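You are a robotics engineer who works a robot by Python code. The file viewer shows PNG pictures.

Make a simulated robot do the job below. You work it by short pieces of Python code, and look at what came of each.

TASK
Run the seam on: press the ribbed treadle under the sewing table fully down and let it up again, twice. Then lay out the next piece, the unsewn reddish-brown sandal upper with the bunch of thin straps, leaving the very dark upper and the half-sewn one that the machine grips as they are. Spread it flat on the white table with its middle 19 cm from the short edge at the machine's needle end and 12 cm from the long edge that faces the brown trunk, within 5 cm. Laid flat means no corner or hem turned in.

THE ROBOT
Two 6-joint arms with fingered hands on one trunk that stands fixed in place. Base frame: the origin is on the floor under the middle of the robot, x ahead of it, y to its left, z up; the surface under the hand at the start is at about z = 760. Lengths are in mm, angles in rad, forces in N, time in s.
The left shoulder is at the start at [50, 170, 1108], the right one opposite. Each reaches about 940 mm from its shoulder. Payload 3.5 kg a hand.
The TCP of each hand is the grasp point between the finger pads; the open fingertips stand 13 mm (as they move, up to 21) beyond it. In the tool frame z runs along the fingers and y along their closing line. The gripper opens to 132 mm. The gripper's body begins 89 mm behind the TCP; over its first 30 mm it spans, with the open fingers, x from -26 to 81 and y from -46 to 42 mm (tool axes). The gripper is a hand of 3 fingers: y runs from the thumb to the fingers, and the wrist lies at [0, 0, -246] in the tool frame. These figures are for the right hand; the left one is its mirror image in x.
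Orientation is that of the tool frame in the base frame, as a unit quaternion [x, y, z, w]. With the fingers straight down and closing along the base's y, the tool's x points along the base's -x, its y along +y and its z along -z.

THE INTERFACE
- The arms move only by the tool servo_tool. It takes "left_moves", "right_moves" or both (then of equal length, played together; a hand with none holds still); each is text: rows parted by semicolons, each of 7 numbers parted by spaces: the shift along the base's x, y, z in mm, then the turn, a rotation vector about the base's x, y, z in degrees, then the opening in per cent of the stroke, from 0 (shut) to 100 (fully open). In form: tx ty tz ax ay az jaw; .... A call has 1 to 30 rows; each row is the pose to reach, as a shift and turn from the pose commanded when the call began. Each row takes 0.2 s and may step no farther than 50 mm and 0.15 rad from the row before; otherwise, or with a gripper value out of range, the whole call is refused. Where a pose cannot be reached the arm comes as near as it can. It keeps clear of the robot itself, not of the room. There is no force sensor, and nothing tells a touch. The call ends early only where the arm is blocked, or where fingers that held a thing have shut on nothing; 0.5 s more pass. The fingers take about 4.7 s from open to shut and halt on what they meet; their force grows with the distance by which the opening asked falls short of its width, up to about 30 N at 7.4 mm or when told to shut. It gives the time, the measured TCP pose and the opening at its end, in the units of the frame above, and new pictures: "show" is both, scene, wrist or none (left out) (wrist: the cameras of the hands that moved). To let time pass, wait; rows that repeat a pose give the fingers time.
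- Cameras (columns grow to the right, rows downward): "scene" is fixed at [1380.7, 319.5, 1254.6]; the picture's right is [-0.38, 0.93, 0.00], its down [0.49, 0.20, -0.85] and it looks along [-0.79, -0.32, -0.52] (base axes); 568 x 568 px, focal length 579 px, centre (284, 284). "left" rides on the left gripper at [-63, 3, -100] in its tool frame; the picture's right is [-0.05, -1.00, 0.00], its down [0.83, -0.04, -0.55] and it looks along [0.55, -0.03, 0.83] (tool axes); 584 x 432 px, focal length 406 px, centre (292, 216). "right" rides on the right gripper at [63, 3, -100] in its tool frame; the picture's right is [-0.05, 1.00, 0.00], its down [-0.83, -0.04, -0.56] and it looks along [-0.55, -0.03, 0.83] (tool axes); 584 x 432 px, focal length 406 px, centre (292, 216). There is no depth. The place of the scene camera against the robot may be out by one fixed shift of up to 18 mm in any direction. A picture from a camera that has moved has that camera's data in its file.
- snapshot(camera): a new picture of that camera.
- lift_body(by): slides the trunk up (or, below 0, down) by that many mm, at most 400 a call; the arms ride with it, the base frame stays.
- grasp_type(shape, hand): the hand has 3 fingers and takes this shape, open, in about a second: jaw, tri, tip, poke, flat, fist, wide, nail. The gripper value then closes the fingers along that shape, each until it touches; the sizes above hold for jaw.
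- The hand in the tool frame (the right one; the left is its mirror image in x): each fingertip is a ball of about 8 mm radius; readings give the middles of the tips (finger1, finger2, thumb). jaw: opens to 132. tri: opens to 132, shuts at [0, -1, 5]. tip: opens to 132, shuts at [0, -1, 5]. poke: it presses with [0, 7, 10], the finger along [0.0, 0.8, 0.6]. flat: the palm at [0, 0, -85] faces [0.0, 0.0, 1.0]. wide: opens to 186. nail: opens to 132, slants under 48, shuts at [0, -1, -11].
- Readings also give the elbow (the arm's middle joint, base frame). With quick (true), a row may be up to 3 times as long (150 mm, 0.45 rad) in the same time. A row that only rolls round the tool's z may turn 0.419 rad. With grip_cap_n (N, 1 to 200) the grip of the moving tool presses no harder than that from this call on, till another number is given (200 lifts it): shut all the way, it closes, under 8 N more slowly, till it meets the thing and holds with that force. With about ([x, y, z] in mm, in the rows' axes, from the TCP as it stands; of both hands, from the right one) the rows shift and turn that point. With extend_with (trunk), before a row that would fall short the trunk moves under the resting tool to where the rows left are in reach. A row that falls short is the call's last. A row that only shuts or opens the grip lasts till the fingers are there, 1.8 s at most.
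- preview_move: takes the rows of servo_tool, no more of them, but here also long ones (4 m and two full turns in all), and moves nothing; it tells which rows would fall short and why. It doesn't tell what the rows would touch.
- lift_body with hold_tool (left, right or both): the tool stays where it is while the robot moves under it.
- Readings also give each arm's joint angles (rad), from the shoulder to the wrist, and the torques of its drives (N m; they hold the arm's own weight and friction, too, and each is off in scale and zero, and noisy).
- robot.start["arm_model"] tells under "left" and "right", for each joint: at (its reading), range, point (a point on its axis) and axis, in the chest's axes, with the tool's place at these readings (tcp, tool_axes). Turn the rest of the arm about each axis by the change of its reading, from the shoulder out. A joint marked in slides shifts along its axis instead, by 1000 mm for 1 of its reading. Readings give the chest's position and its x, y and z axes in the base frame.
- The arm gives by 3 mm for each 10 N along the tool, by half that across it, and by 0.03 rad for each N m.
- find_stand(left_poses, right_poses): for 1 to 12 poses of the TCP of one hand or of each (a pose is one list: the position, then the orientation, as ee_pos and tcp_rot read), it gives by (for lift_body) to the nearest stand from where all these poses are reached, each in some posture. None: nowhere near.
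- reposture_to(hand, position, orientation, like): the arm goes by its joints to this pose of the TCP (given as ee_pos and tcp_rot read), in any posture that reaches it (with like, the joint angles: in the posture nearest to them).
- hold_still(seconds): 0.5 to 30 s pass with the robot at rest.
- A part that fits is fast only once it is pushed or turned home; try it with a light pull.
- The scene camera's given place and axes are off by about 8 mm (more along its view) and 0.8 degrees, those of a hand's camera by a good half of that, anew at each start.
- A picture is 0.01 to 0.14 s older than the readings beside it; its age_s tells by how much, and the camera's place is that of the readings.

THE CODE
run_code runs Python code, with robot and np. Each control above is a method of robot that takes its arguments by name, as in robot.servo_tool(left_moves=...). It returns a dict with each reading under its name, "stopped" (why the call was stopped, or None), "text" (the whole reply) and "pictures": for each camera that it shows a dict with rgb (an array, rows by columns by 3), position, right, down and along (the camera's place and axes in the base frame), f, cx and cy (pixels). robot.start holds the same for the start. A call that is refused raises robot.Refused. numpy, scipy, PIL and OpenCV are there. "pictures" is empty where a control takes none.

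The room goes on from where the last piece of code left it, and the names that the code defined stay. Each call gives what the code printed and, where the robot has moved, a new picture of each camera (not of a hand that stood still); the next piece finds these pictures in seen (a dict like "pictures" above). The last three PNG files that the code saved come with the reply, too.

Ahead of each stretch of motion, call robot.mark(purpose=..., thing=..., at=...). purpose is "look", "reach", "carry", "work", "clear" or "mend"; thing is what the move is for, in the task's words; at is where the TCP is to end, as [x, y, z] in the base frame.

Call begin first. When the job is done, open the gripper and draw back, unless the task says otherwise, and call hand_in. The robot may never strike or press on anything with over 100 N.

Request:
begin()

```text
The code runs in /workdir/runs/start0.
clock: 0.0
left_ee_pos: [496.8, 169.2, 1072.0]
left_tcp_rot: [-0.001, 1.0, 0.0, 0.0]
left_width: 132.2
left_shape: jaw
left_fingertips: [[-11.9, 74.1, 4.5], [12.0, 73.5, 4.5], [0.7, -74.0, 4.0]]
left_joint angles: [0.0, 2.011, 0.0, 0.073, 0.0, -2.009, 1.571]
left_joint torques: [-1.45, 10.39, 0.7, 10.3, -0.01, 0.09, -0.02]
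left_elbow: [406.7, 168.1, 1275.8]
right_ee_pos: [573.9, -342.6, 957.4]
right_tcp_rot: [0.0, 1.0, 0.0, 0.0]
right_width: 132.1
right_shape: jaw
right_fingertips: [[11.8, 73.5, 5.5], [-11.9, 73.8, 4.5], [1.2, -75.5, 3.8]]
right_joint angles: [0.319, 1.742, 0.0, 0.141, 0.0, -1.742, -1.89]
right_joint torques: [-0.01, 12.42, -0.87, 2.55, 0.0, -0.16, 0.03]
right_elbow: [480.5, -315.1, 1187.2]
trunk travel left (down, up): [-593.0, 117.0]
chest position: [-0.9, -0.8, 1108.9]
chest axes: [[1.0, -0.0002, 0.0], [0.0002, 1.0, 0.0001], [0.0, -0.0001, 1.0]]
at 0 s; pictures: scene, right, left
```

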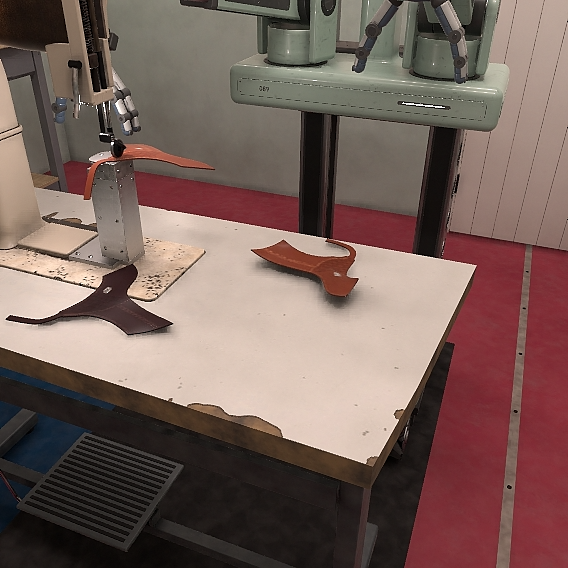

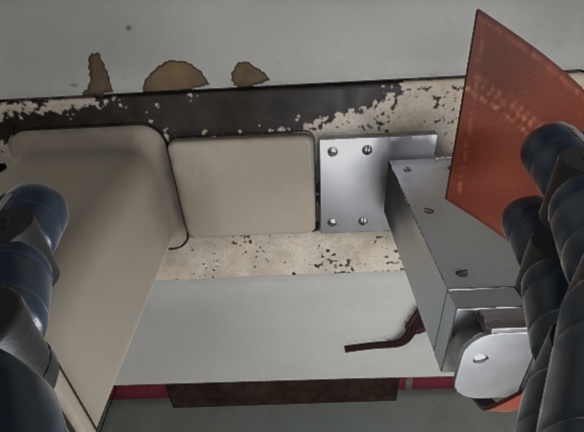

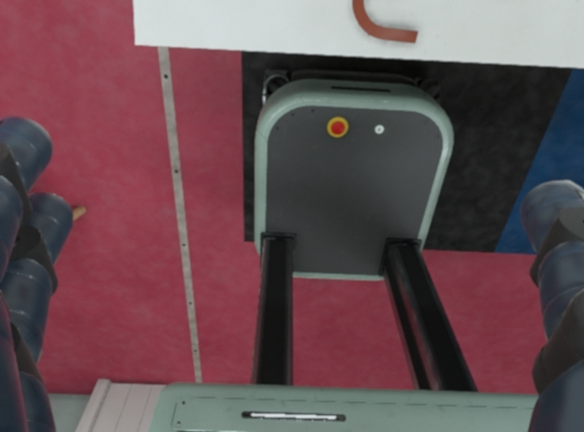

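```python
import pprint
s=robot.start
for k,v in s.items():
    if k not in('pictures','text'): print(k, v)
for c,p in s['pictures'].items():
    print(c,{k:v for k,v in p.items() if k!='rgb'})
from PIL import Image
im=Image.fromarray(s['pictures']['scene']['rgb'])
im.resize((1420,1420),Image.LANCZOS).save('scene_big.png')
print([m for m in dir(robot) if not m.startswith('_')])
```

```text
stopped None
clock 0.0
left_ee_pos [496.8, 169.2, 1072.0]
left_tcp_rot [-0.001, 1.0, 0.0, 0.0]
left_width 132.2
left_shape jaw
left_fingertips [[-11.9, 74.1, 4.5], [12.0, 73.5, 4.5], [0.7, -74.0, 4.0]]
left_joint angles [0.0, 2.011, 0.0, 0.073, 0.0, -2.009, 1.571]
left_joint torques [-1.45, 10.39, 0.7, 10.3, -0.01, 0.09, -0.02]
left_elbow [406.7, 168.1, 1275.8]
right_ee_pos [573.9, -342.6, 957.4]
right_tcp_rot [0.0, 1.0, 0.0, 0.0]
right_width 132.1
right_shape jaw
right_fingertips [[11.8, 73.5, 5.5], [-11.9, 73.8, 4.5], [1.2, -75.5, 3.8]]
right_joint angles [0.319, 1.742, 0.0, 0.141, 0.0, -1.742, -1.89]
right_joint torques [-0.01, 12.42, -0.87, 2.55, 0.0, -0.16, 0.03]
right_elbow [480.5, -315.1, 1187.2]
trunk travel left (down, up) [-593.0, 117.0]
chest position [-0.9, -0.8, 1108.9]
chest axes [[1.0, -0.0002, 0.0], [0.0002, 1.0, 0.0001], [0.0, -0.0001, 1.0]]
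arm_model {'left': {'at': [0.0, 2.00975, 0.00017, 0.07348, -0.00017, -2.00905, 1.57062], 'range': [[-1.8675, 1.8675], [0.66323, 2.40855], [0.0, 0.0], [0.0, 0.27925], [-2.86234, 2.86234], [-2.00713, 2.00713], [-3.00197, 3.00197]], 'point': [[50.0, 170.1, -131.5], [49.9, 170.1, -1.5], [321.5, 170.1, 126.0], [406.2, 170.1, 165.8], [406.2, 170.1, 165.8], [496.7, 170.1, 208.3], [496.7, 170.1, 143.3]], 'axis': [[0.0, 0.0001, 1.0], [-0.0001, -1.0, 0.0001], [0.0, 0.0, 0.0], [0.9052, 0.0, 0.4251], [-0.9052, 0.0, -0.4251], [0.0, -1.0, 0.0], [-0.0007, 0.0, 1.0]], 'slides': [False, False, False, True, False, False, False], 'tcp': [496.9, 170.1, -38.1], 'tool_axes': [[-1.0, 0.0002, -0.0007], [0.0002, 1.0, 0.0], [0.0007, 0.0, -1.0]]}, 'right': {'at': [0.31957, 1.74201, 0.0, 0.1405, 0.0, -1.74201, -1.89002], 'range': [[-1.8675, 1.8675], [0.66323, 2.40855], [0.0, 0.0], [0.0, 0.27925], [-2.86234, 2.86234], [-2.00713, 2.00713], [-3.00197, 3.00197]], 'point': [[50.0, -169.9, -131.5], [49.9, -169.9, -1.5], [330.6, -262.7, 49.6], [480.7, -312.4, 77.0], [480.7, -312.4, 77.0], [574.3, -343.4, 94.0], [574.3, -343.4, 29.0]], 'axis': [[0.0, -0.0001, -1.0], [-0.3141, -0.9494, 0.0001], [0.0, 0.0, 0.0], [0.9355, -0.3095, 0.1704], [0.9355, -0.3095, 0.1704], [-0.3141, -0.9494, 0.0001], [0.0, -0.0001, -1.0]], 'slides': [False, False, False, True, False, False, False], 'tcp': [574.3, -343.4, -152.3], 'tool_axes': [[-1.0, 0.0002, 0.0], [0.0002, 1.0, -0.0001], [0.0, -0.0001, -1.0]]}}
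scene {'position': array([1380.7,  319.5, 1254.6]), 'right': array([-0.3763,  0.9265,  0.    ]), 'down': array([ 0.486 ,  0.1974, -0.8514]), 'along': array([-0.7888, -0.3203, -0.5246]), 'f': 579.1, 'cx': 284.0, 'cy': 284.0, 'age_s': 0.117}
right {'position': array([ 510.6, -341. , 1059.7]), 'right': array([ 5.210e-02,  9.986e-01, -3.000e-04]), 'down': array([ 0.8299, -0.0431,  0.5562]), 'along': array([ 0.5555, -0.0291, -0.831 ]), 'f': 406.0, 'cx': 292.0, 'cy': 216.0, 'age_s': 0.031}
left {'position': array([ 559. ,  174.5, 1173.7]), 'right': array([ 5.140e-02, -9.987e-01,  3.000e-04]), 'down': array([-0.8308, -0.0425,  0.555 ]), 'along': array([-0.5542, -0.0289, -0.8319]), 'f': 406.0, 'cx': 292.0, 'cy': 216.0, 'age_s': 0.026}
['Refused', 'start']
at 0 s; pictures: scene_big.png
```

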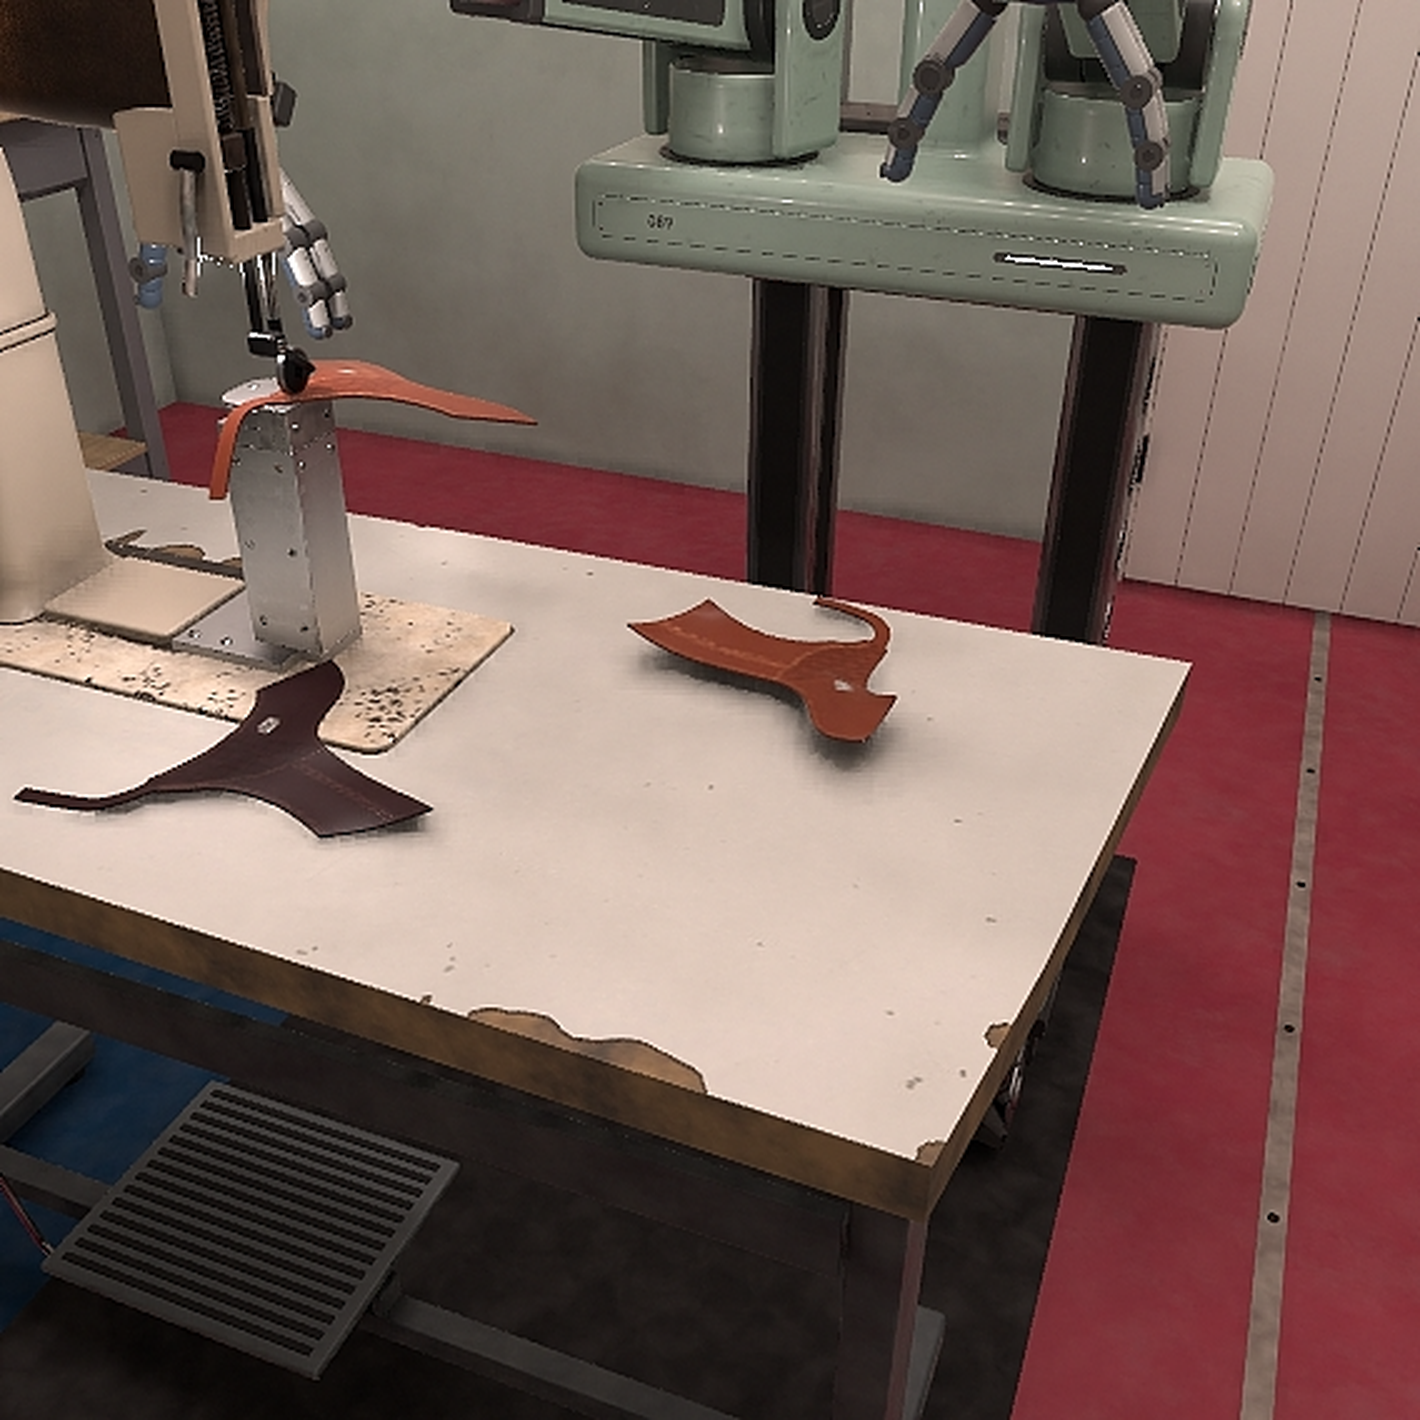

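```python
P=s['pictures']
def ray(p,u,v):
    d=p['along']+p['right']*(u-p['cx'])/p['f']+p['down']*(v-p['cy'])/p['f']
    return np.array(p['position']),d/np.linalg.norm(d)
def onz(p,u,v,z):
    o,d=ray(p,u,v); return o+d*(z-o[2])/d[2]
def proj(p,X):
    q=np.array(X,float)-p['position']; z=q@p['along']
    return np.array([p['cx']+p['f']*(q@p['right'])/z,p['cy']+p['f']*(q@p['down'])/z])
np.set_printoptions(precision=1,suppress=True)
sc=P['scene']
for n,(u,v) in dict(cornerNear=(1191,663),cornerFar=(930,1165),farL=(0,868),nearL=(90,470),near2=(700,577),
   pA=(627,625),pB=(709,600),pC=(893,697),pD=(865,740),strapEnd=(815,601),mid=(800,665)).items():
    print(n,onz(sc,u/2.5,v/2.5,760))
for z in (50,100,150,200,250):
    print(z,[onz(sc,u/2.5,v/2.5,z) for u,v in [(214,1082),(459,1163),(320,1370),(43,1265)]])
l=P['left'];r=P['right']
for n,(u,v) in dict(c=(135,44),e=(583,69),strap=(416,37)).items(): print(n,onz(l,u,v,760))
for n,(u,v) in dict(e1=(120,385),e2=(450,376)).items(): print(n,onz(r,u,v,760))
for n,(u,v) in dict(mat=(243,52),mat2=(245,240)).items(): print(n,onz(l,u,v,0))
im.crop((0,380,300,568)).resize((1500,940),Image.LANCZOS).point(lambda x:255*(x/255)**0.55).save('a.png')
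Image.fromarray(l['rgb']).resize((1168,864),Image.LANCZOS).point(lambda x:255*(x/255)**0.7).save('b.png')
Image.fromarray(r['rgb']).resize((1168,864),Image.LANCZOS).point(lambda x:255*(x/255)**0.7).save('c.png')
```

```text
cornerNear [455.5 300.7 760. ]
cornerFar [947.9 246.2 760. ]
farL [ 939.2 -283.7  760. ]
nearL [ 467.2 -647.6  760. ]
near2 [460.1 -62.6 760. ]
pA [551.4 -81.7 760. ]
pB [493.  -41.8 760. ]
pC [576.3 123.4 760. ]
pD [633.6 121.6 760. ]
strapEnd [464.9  31.7 760. ]
mid [559.3  52.6 760. ]
50 [array([ 513.7, -631.7,   50. ]), array([ 510.4, -318.8,   50. ]), array([ 765.9, -313.8,   50. ]), array([ 773.3, -631. ,   50. ])]
100 [array([ 549.7, -592.2,  100. ]), array([ 546.5, -292.3,  100. ]), array([ 791.4, -287.6,  100. ]), array([ 798.5, -591.5,  100. ])]
150 [array([ 585.7, -552.7,  150. ]), array([ 582.6, -265.8,  150. ]), array([ 816.9, -261.3,  150. ]), array([ 823.7, -552.1,  150. ])]
200 [array([ 621.7, -513.3,  200. ]), array([ 618.8, -239.3,  200. ]), array([ 842.4, -235. ,  200. ]), array([ 848.9, -512.6,  200. ])]
250 [array([ 657.7, -473.8,  250. ]), array([ 654.9, -212.9,  250. ]), array([ 867.9, -208.7,  250. ]), array([ 874.1, -473.2,  250. ])]
c [472.9 320.  760. ]
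e [ 472.2 -117.7  760. ]
strap [492.8  53.4 760. ]
e1 [ 950.1 -576.1  760. ]
e2 [ 952.8 -173.2  760. ]
mat [309.2 295.4   0. ]
mat2 [-335.8  298.2    0. ]
at 0 s; pictures: a.png, b.png, c.png
```

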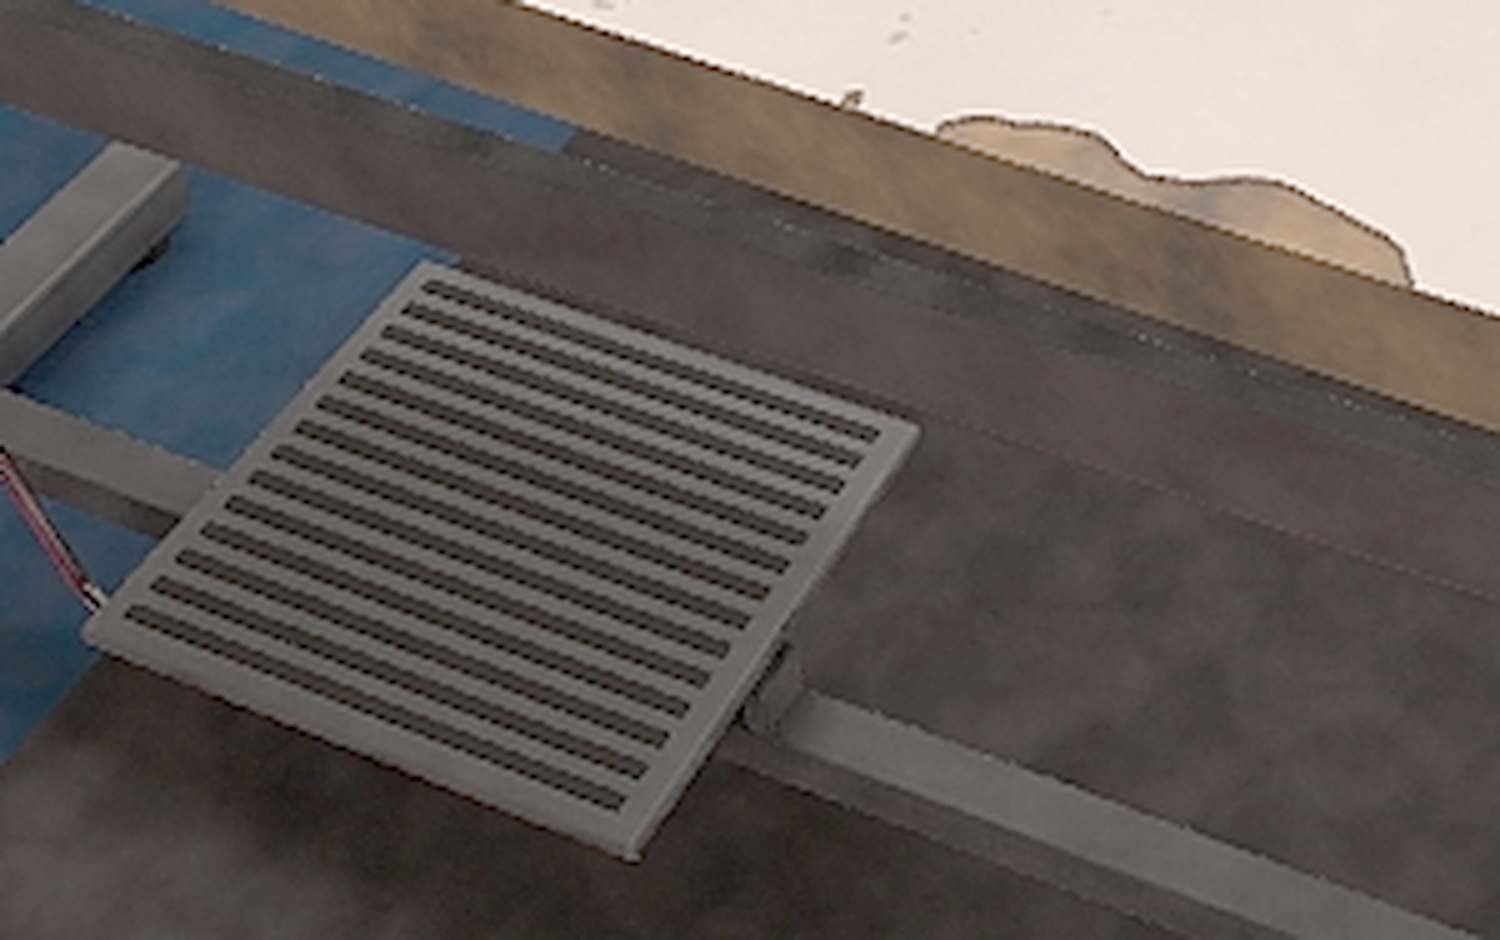

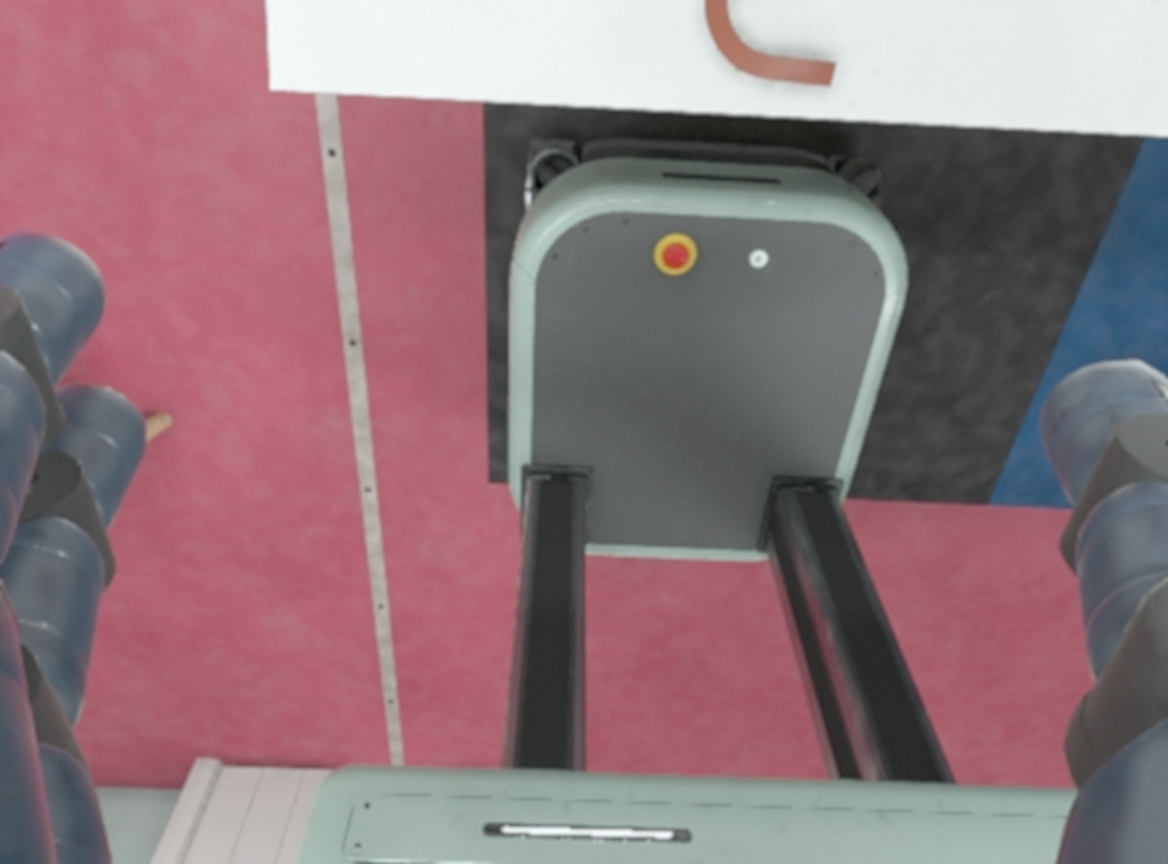

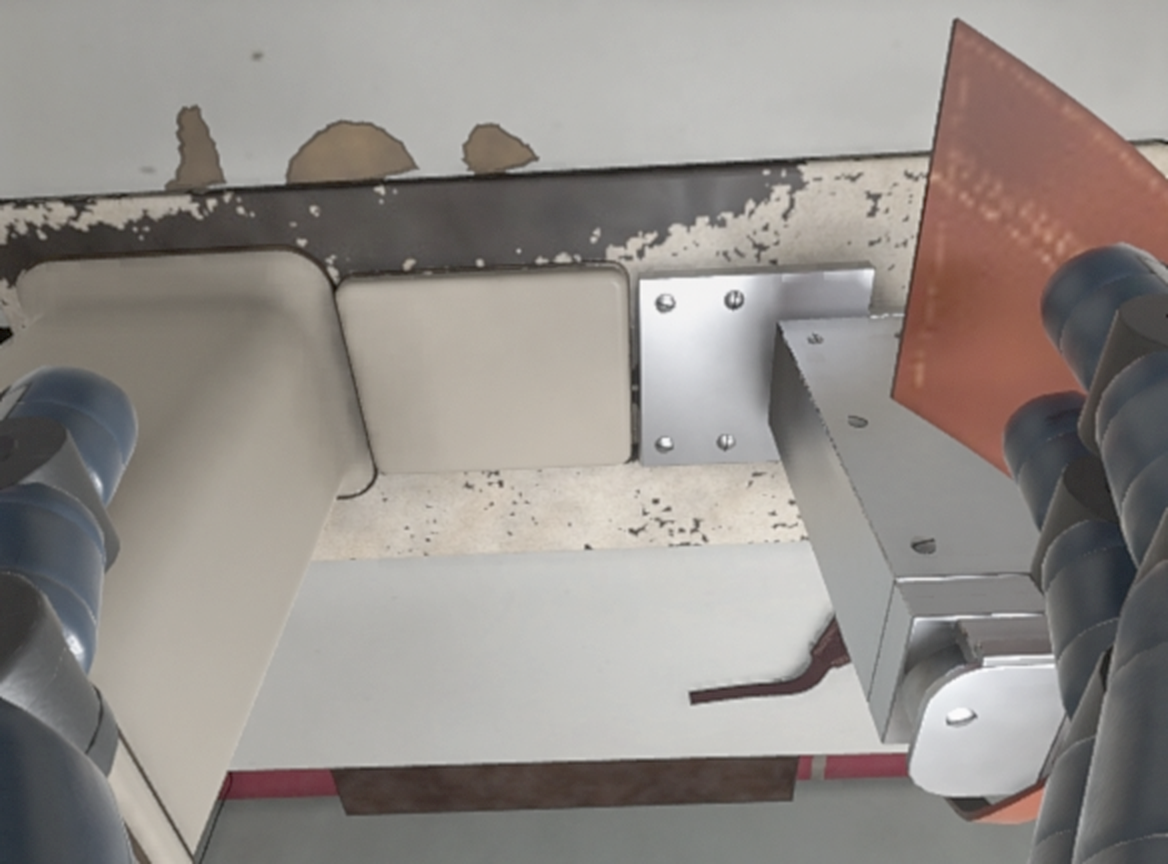

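```python
def tri(obs):
    A=np.zeros((3,3));b=np.zeros(3);rs=[]
    for p,u,v in obs:
        o,d=ray(p,u,v);M=np.eye(3)-np.outer(d,d);A+=M;b+=M@o;rs.append((o,M))
    X=np.linalg.solve(A,b)
    return X,[round(float(np.linalg.norm(M@(X-o))),1) for o,M in rs]
print(tri([(sc,1191/2.5,663/2.5),(l,135,45)]))
print(tri([(sc,815/2.5,601/2.5),(l,416.5,37)]))
print(tri([(sc,18/2.5,795/2.5),(r,345,349)]))
print(onz(l,135,45,760),onz(l,132.5,0,760))
print('floor strip',onz(l,163,48,0),onz(l,198,382,0),onz(sc,529,246,0),onz(sc,504,567,0))
print('mat',onz(sc,454,343,0),onz(sc,405,567,0), onz(l,572,69,0), onz(l,495,251,0), onz(sc,115,406,0),onz(sc,0,532,0))
for z in (0,100,200,250,300,350):
    print(z,'base',[onz(l,u/2,v/2,z) for u,v in [(700,155),(510,280),(908,280),(840,175),(880,190),(675,255)]])
for z in (0,300,400,500):print('trunk',onz(r,173,407,z),onz(r,397,400,z))
im.crop((230,210,390,330)).resize((1280,960),Image.LANCZOS).save('a.png')
im.crop((0,0,240,280)).resize((1200,1400),Image.LANCZOS).point(lambda x:255*(x/255)**0.7).save('b.png')
im.crop((250,380,480,568)).resize((1150,940),Image.LANCZOS).point(lambda x:255*(x/255)**0.5).save('c.png')
```

```text
(array([477.2, 307.6, 775. ]), [7.1, 7.1])
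(array([496.3,  49.4, 775.7]), [7.8, 7.8])
(array([ 890.8, -306.3,  769.4]), [6.4, 6.4])
[472.  320.1 760. ] [510.4 316.2 760. ]
floor strip [308.3 512.8   0. ] [-1198.1   533.3     0. ] [-1242.1   476.7     0. ] [454.8 490.4   0. ]
mat [-363.2  261.6    0. ] [540.6 279.2   0. ] [ 311.3 -623.7    0. ] [-339.5 -621.9    0. ] [ 353.1 -659.1    0. ] [ 821.8 -654.2    0. ]
0 base [array([256.2,  -6. ,   0. ]), array([ 53.1, 262.4,  -0. ]), array([  84.6, -351.6,    0. ]), array([ 238.6, -210.3,    0. ]), array([ 220.2, -273.1,    0. ]), array([106.5,  12.4,   0. ])]
100 base [array([282. ,   9.3, 100. ]), array([ 96.2, 254.9, 100. ]), array([ 125. , -306.8,  100. ]), array([ 265.9, -177.5,  100. ]), array([ 249.1, -235. ,  100. ]), array([145.1,  26.3, 100. ])]
200 base [array([307.8,  24.7, 200. ]), array([139.3, 247.4, 200. ]), array([ 165.5, -262. ,  200. ]), array([ 293.2, -144.7,  200. ]), array([ 277.9, -196.8,  200. ]), array([183.6,  40.1, 200. ])]
250 base [array([320.7,  32.4, 250. ]), array([160.9, 243.7, 250. ]), array([ 185.7, -239.6,  250. ]), array([ 306.8, -128.3,  250. ]), array([ 292.4, -177.8,  250. ]), array([202.9,  47. , 250. ])]
300 base [array([333.6,  40.1, 300. ]), array([182.4, 239.9, 300. ]), array([ 205.9, -217.2,  300. ]), array([ 320.5, -112. ,  300. ]), array([ 306.8, -158.7,  300. ]), array([222.2,  53.9, 300. ])]
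350 base [array([346.5,  47.8, 350. ]), array([204. , 236.2, 350. ]), array([ 226.1, -194.7,  350. ]), array([334.1, -95.6, 350. ]), array([ 321.2, -139.6,  350. ]), array([241.4,  60.8, 350. ])]
trunk [2243.1 -977.8    0. ] [2240.3   42.7    0. ]
trunk [1752.6 -797.5  300. ] [1750.6  -66.   300. ]
trunk [1589.1 -737.4  400. ] [1587.4 -102.2  400. ]
trunk [1425.6 -677.3  500. ] [1424.2 -138.4  500. ]
at 0 s; pictures: a.png, b.png, c.png
```

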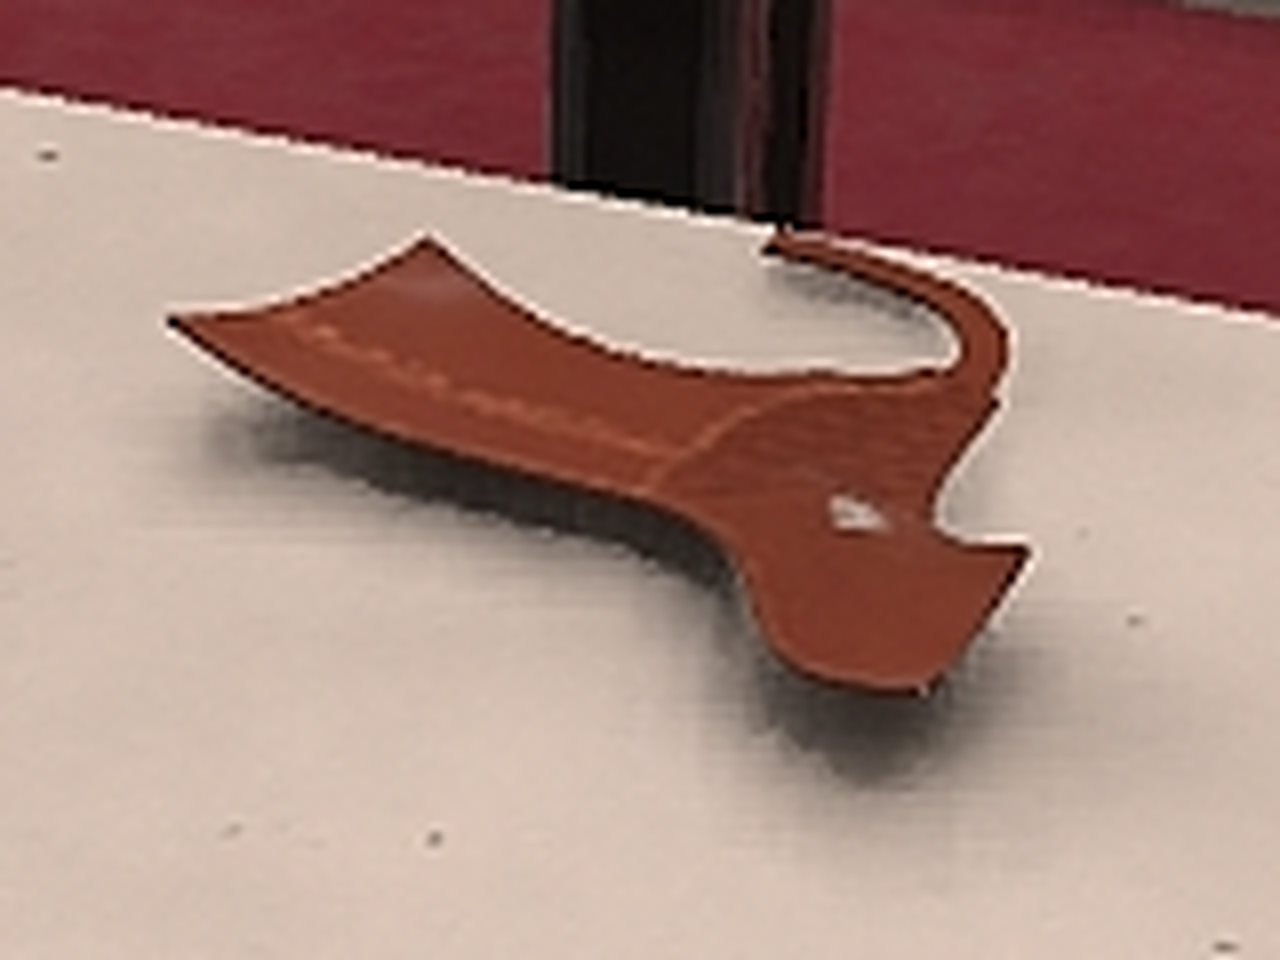

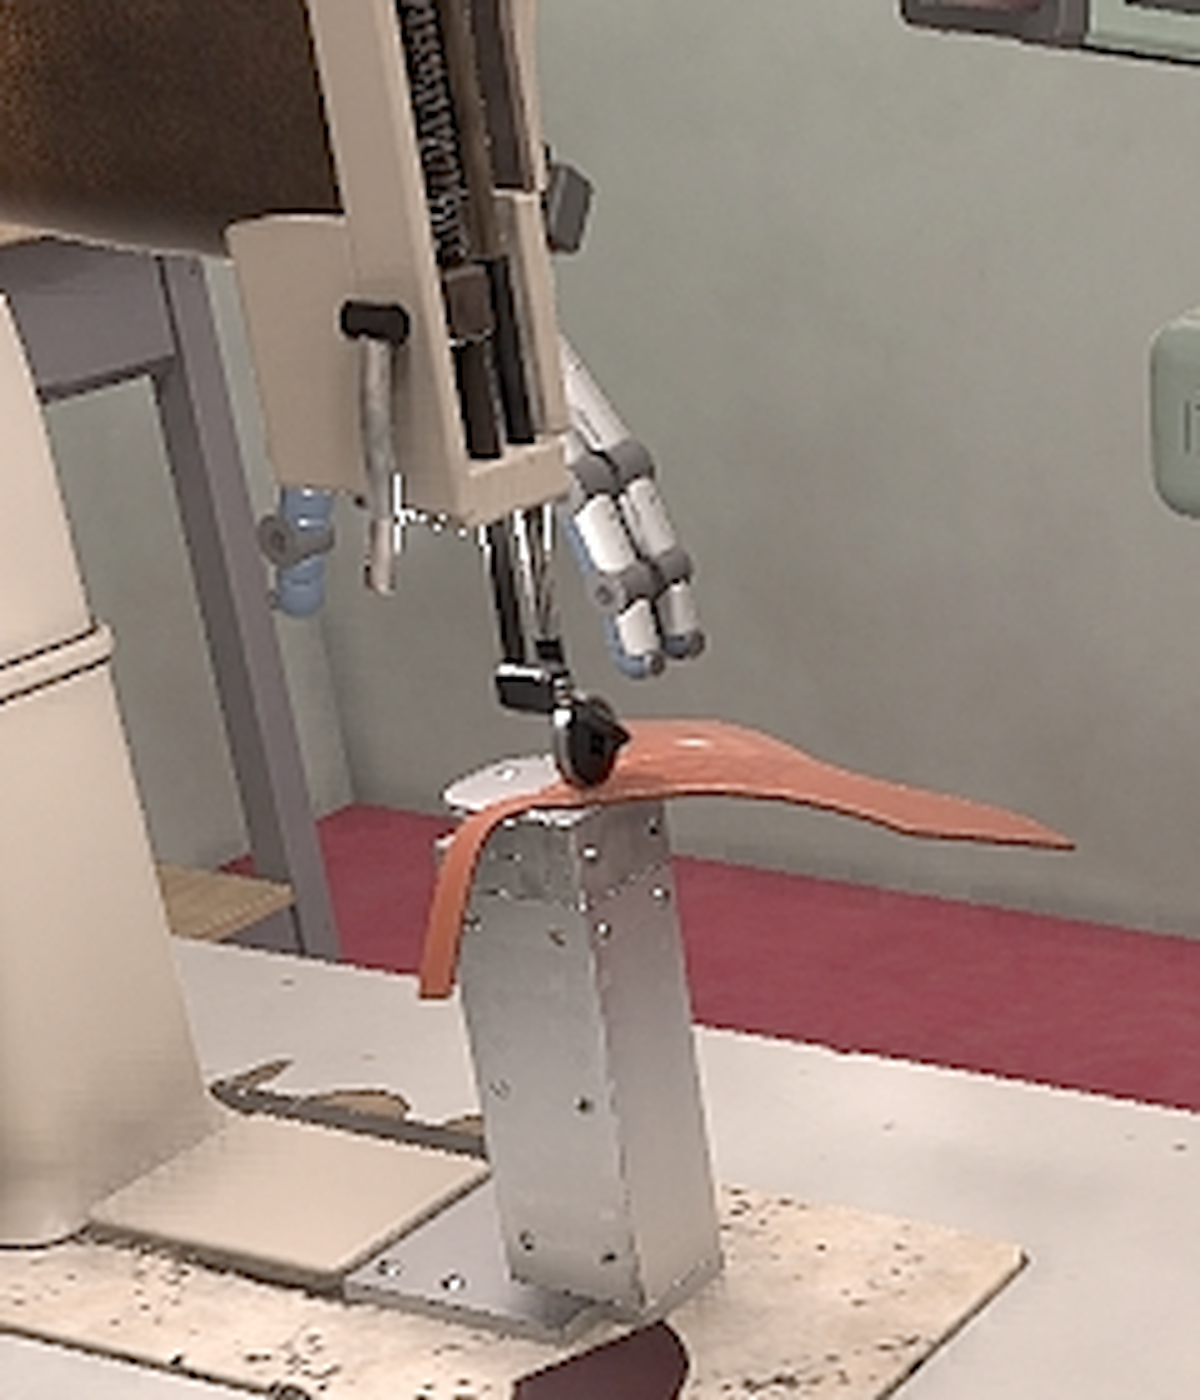

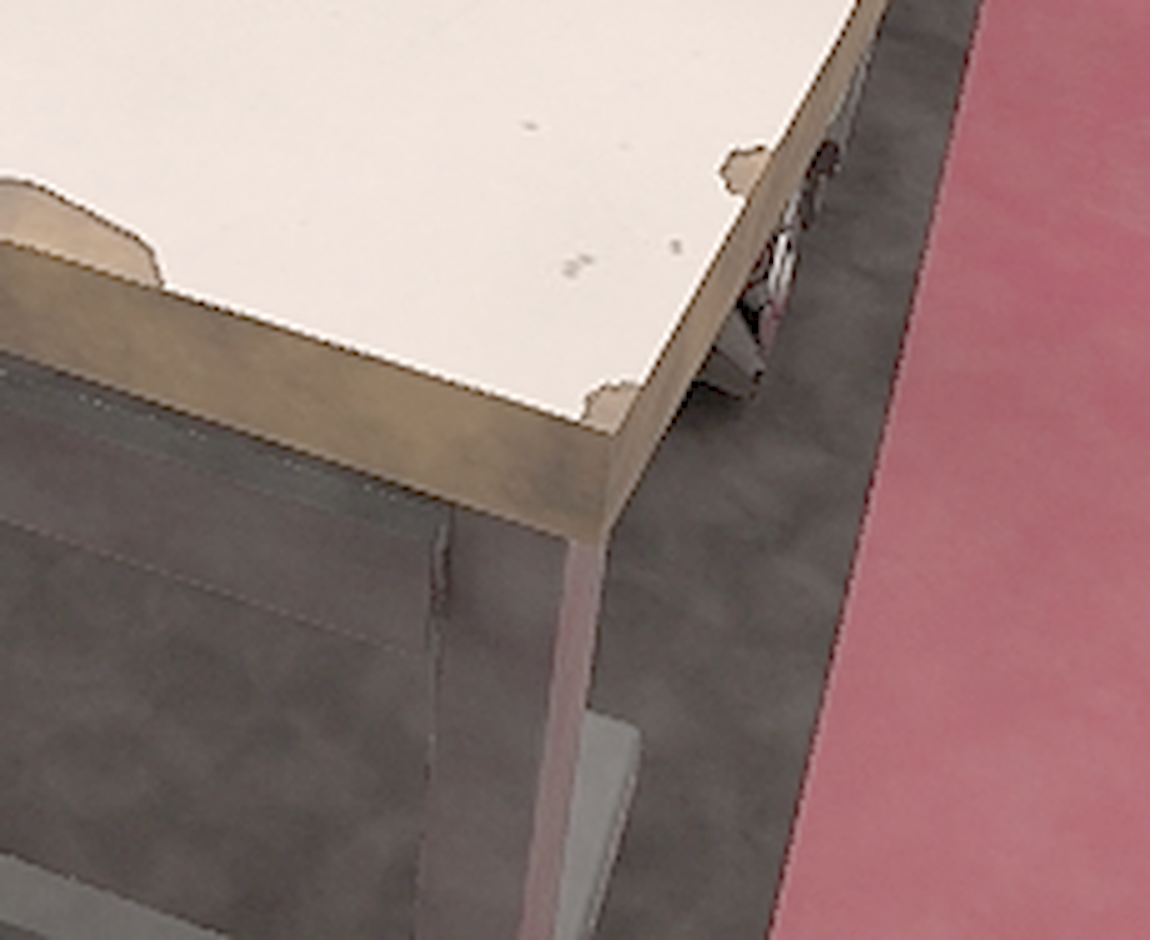

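```python
from scipy.spatial.transform import Rotation as R, Slerp
from scipy.interpolate import CubicSpline, PchipInterpolator
print('post top',tri([(sc,101,154.5),(r,480,358)]), onz(r,478,9,920),onz(r,446,198,920))
print('stick',onz(l,80,212,0),onz(l,80,212,400))
state=dict(s)
def upd(o,show=True):
    global state
    state=o
    if show:
        print('stopped',o['stopped'],'clock',o['clock'])
        for h in('left','right'):
            if h+'_ee_pos' in o: print(h,o[h+'_ee_pos'],o[h+'_tcp_rot'],o[h+'_width'],'q',o[h+'_joint angles'],'tau',o[h+'_joint torques'])
        print(o.get('chest position'),o.get('trunk travel left (down, up)'))
    return o
def path(wps,n,jaw,ease=True):
    # wps: list of (shift xyz, rotvec deg) relative to start; smooth curve through them
    pts=np.array([[0]*6]+[list(a)+list(b) for a,b in wps],float)
    d=np.maximum(np.linalg.norm(np.diff(pts[:,:3],axis=0),axis=1),np.linalg.norm(np.diff(pts[:,3:],axis=0),axis=1)*5.5)
    t=np.r_[0,np.cumsum(d)];t/=t[-1]
    f=PchipInterpolator(t,pts,axis=0)
    u=np.arange(1,n+1)/n
    if ease: u=0.35*u+0.65*(1-np.cos(np.pi*u))/2
    J=np.full(n,jaw) if np.isscalar(jaw) else np.array(jaw)
    return np.c_[f(u),J]
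def txt(a): return '; '.join(' '.join('%.2f'%x for x in row) for row in a)
Lr=path([((-150,255,-35),(0,0,45))],10,100)
Rr=path([((-228,-125,5),(0,0,0))],10,100)
print(robot.preview_move(left_moves=txt(Lr),right_moves=txt(Rr))['text'])
q=(R.from_rotvec([0,-np.radians(28),0])*R.from_quat([0,1,0,0]))
print(q.as_matrix())
for p in ([790,-360,200],[800,-360,110],[820,-360,110],[620,-380,80]):
    print(p,robot.find_stand(right_poses=[p+list(q.as_quat())])['text'])
```

```text
post top (array([ 668.5, -272.7,  948.8]), [7.2, 7.2]) [ 530.2 -284.6  920. ] [ 598.5 -283.6  920. ]
stick [-243.8  865.4    0. ] [ 29.8 629.9 400. ]
left hand would fall short: row 4, 5 (row 4: joint 5 at its end (1 is at the shoulder); short by 38.0 mm and 0.105 rad; another posture of the arm reaches the last pose; with extend_with the robot looks for a place from which the rows are in reach)
left fingertips at the last pose, as now bent (base frame): [[303.0, 486.0, 1032.0], [286.0, 469.0, 1032.0], [400.0, 372.0, 1033.0]]
right fingertips at the last pose, as now bent (base frame): [[334.0, -394.0, 957.0], [358.0, -394.0, 957.0], [346.0, -543.0, 958.0]]
[[-0.9  0.   0.5]
 [ 0.   1.   0. ]
 [-0.5  0.  -0.9]]
[790, -360, 200] by: None
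[800, -360, 110] by: None
[820, -360, 110] by: None
[620, -380, 80] by: -500.0
at 0 s; pictures: scene
```

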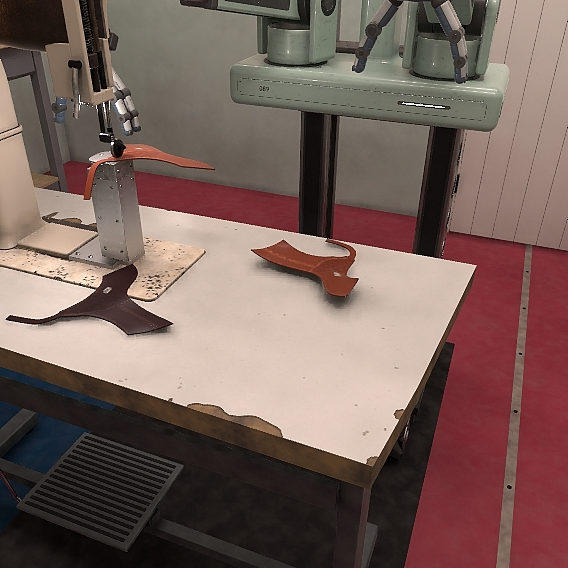

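```python
def ease(n): 
    u=np.arange(1,n+1)/n; return 0.35*u+0.65*(1-np.cos(np.pi*u))/2
u=ease(10)
yaw=np.radians(42)*u; rad=447+(415-447)*u
Lr=np.c_[50+rad*np.cos(yaw)-497,rad*np.sin(yaw),-30*u,0*u,0*u,45*u,100+0*u]
Rr=path([((-45,-25,14),(0,0,0)),((-228,-130,25),(0,0,0))],10,100)
print(Lr[-1]);print(robot.preview_move(left_moves=txt(Lr),right_moves=txt(Rr))['text'])
for tilt in (28,35,45):
  q=(R.from_rotvec([0,-np.radians(tilt),0])*R.from_quat([0,1,0,0]))
  for p in ([750,-330,130],[790,-330,130],[820,-330,110]):
    d=np.array(p)-s['right_ee_pos']
    print(tilt,p,robot.find_stand(right_poses=[p+list(q.as_quat())])['text'])
print(robot.preview_move(right_moves='%f %f %f 0 -30 0 100'%tuple(np.array([790,-330,130])-s['right_ee_pos']))['text'])
```

```text
[-138.6  277.7  -30.     0.     0.    45.   100. ]
every row is in reach
left fingertips at the last pose, as now bent (base frame): [[314.0, 509.0, 1037.0], [298.0, 492.0, 1037.0], [411.0, 395.0, 1038.0]]
right fingertips at the last pose, as now bent (base frame): [[334.0, -399.0, 977.0], [358.0, -399.0, 977.0], [346.0, -548.0, 978.0]]
28 [750, -330, 130] by: -500.0
28 [790, -330, 130] by: None
28 [820, -330, 110] by: None
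35 [750, -330, 130] by: -500.0
35 [790, -330, 130] by: None
35 [820, -330, 110] by: None
45 [750, -330, 130] by: -500.0
45 [790, -330, 130] by: None
45 [820, -330, 110] by: None
right hand would fall short: row 1 (row 1: joint 3 at its end (1 is at the shoulder); short by 393.0 mm and 0.227 rad; the last pose is in reach with the trunk moved by -500.0 mm; with extend_with the robot looks for a place from which the rows are in reach)
right fingertips at the last pose, as now bent (base frame): [[783.0, -257.0, 120.0], [803.0, -257.0, 132.0], [792.0, -406.0, 126.0]]
at 0 s; pictures: scene
```

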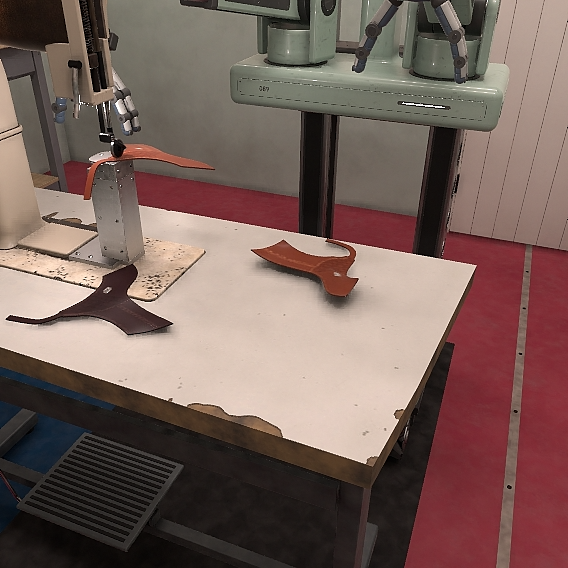

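```python
robot.mark(purpose='reach',thing='ribbed treadle',at=[346,-473,982])
o=upd(robot.servo_tool(left_moves=txt(Lr),right_moves=txt(Rr),show='both'))
H=[dict(pics=P,o=s),dict(pics=o['pictures'],o=o)]
```

```text
stopped None clock 3.6
left [357.7, 448.3, 1041.5] [-0.381, 0.925, 0.002, 0.001] 132.2 q [0.731, 1.977, 0.0, 0.031, -0.003, -1.974, 1.62] tau [-1.23, 9.19, 0.84, 9.68, -0.02, 0.23, -0.04]
right [346.2, -474.4, 982.3] [0.0, 1.0, 0.0, 0.0] 132.1 q [0.796, 1.845, 0.0, 0.021, 0.0, -1.845, -2.367] tau [0.01, 9.14, -0.64, 5.35, -0.01, -0.16, -0.01]
[-1.2, -0.7, 1108.9] [-593.0, 117.0]
at 4 s; pictures: scene, right, left
```

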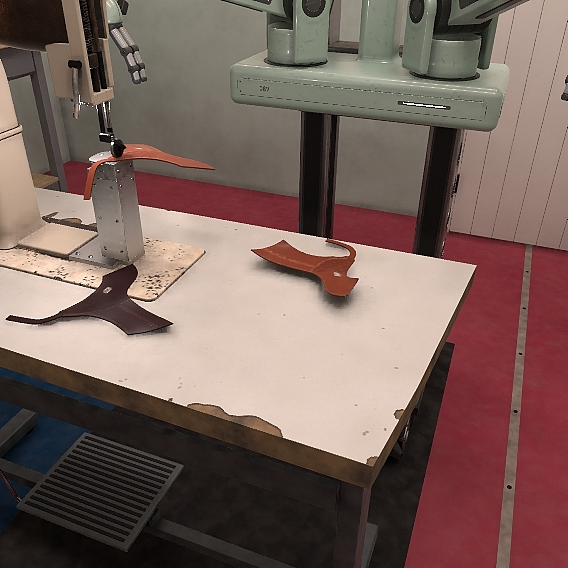

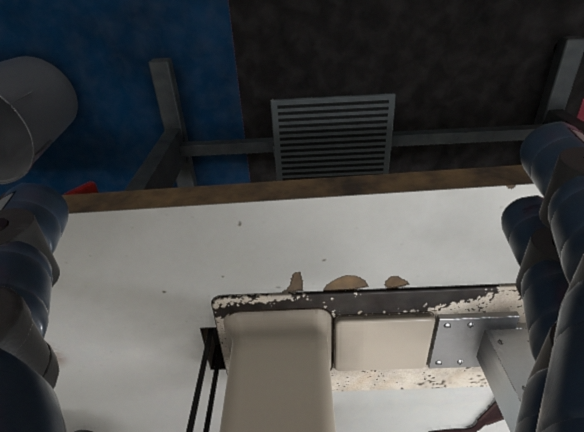

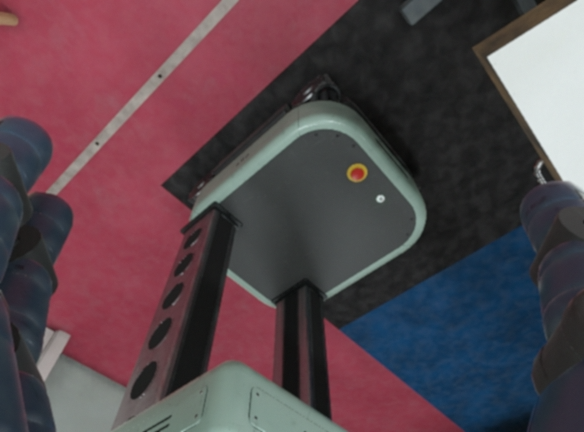

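```python
P1=o['pictures'];l1=P1['left'];r1=P1['right']
def save(p,name,box=None,k=2,g=0.6):
    i=Image.fromarray(p['rgb'])
    if box:i=i.crop(box)
    i.resize((int(i.width*k),int(i.height*k)),Image.LANCZOS).point(lambda x:255*(x/255)**g).save(name)
save(r1,'a.png',k=2.5,g=0.5);save(l1,'b.png',k=2.5,g=0.6);save(l1,'c.png',(440,0,584,240),k=5,g=0.6)
print('treadle near -y',tri([(sc,214/2.5,1082/2.5),(r1,271,99)]))
print('treadle near +y',tri([(sc,459/2.5,1163/2.5),(r1,395.5,93.5)]))
print('corner',tri([(l,135,45),(l1,487,57)]),onz(l1,487,57,760))
print('edge',onz(r1,70,213,760),onz(r1,530,185,760))
print('bucket',onz(r1,77,100,0),onz(r1,33,150,250))
print('handle',onz(l1,538,170,700),onz(l1,538,170,650))
print('stick',tri([(l,87,210),(l1,18,21)]))
print('foot',onz(r1,160,60,50),onz(l1,408,17,50))
```

```text
treadle near -y (array([ 582.8, -543. ,  150.9]), [9.2, 9.2])
treadle near +y (array([ 582. , -256.2,  155.8]), [8.1, 8.1])
corner (array([472.6, 319. , 763.1]), [0.0, 0.0]) [473.2 317.5 760. ]
edge [ 485.  -693.9  760. ] [ 475.9 -263.1  760. ]
bucket [  600.8 -1069.3     0. ] [  633.3 -1068.2   250. ]
handle [468.2 128.4 700. ] [475.9  86.9 650. ]
stick (array([-258. ,  864.6,  -42.6]), [4.7, 4.7])
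foot [ 499.4 -805.3   50. ] [510.7 202.1  50. ]
at 4 s; pictures: a.png, b.png, c.png
```

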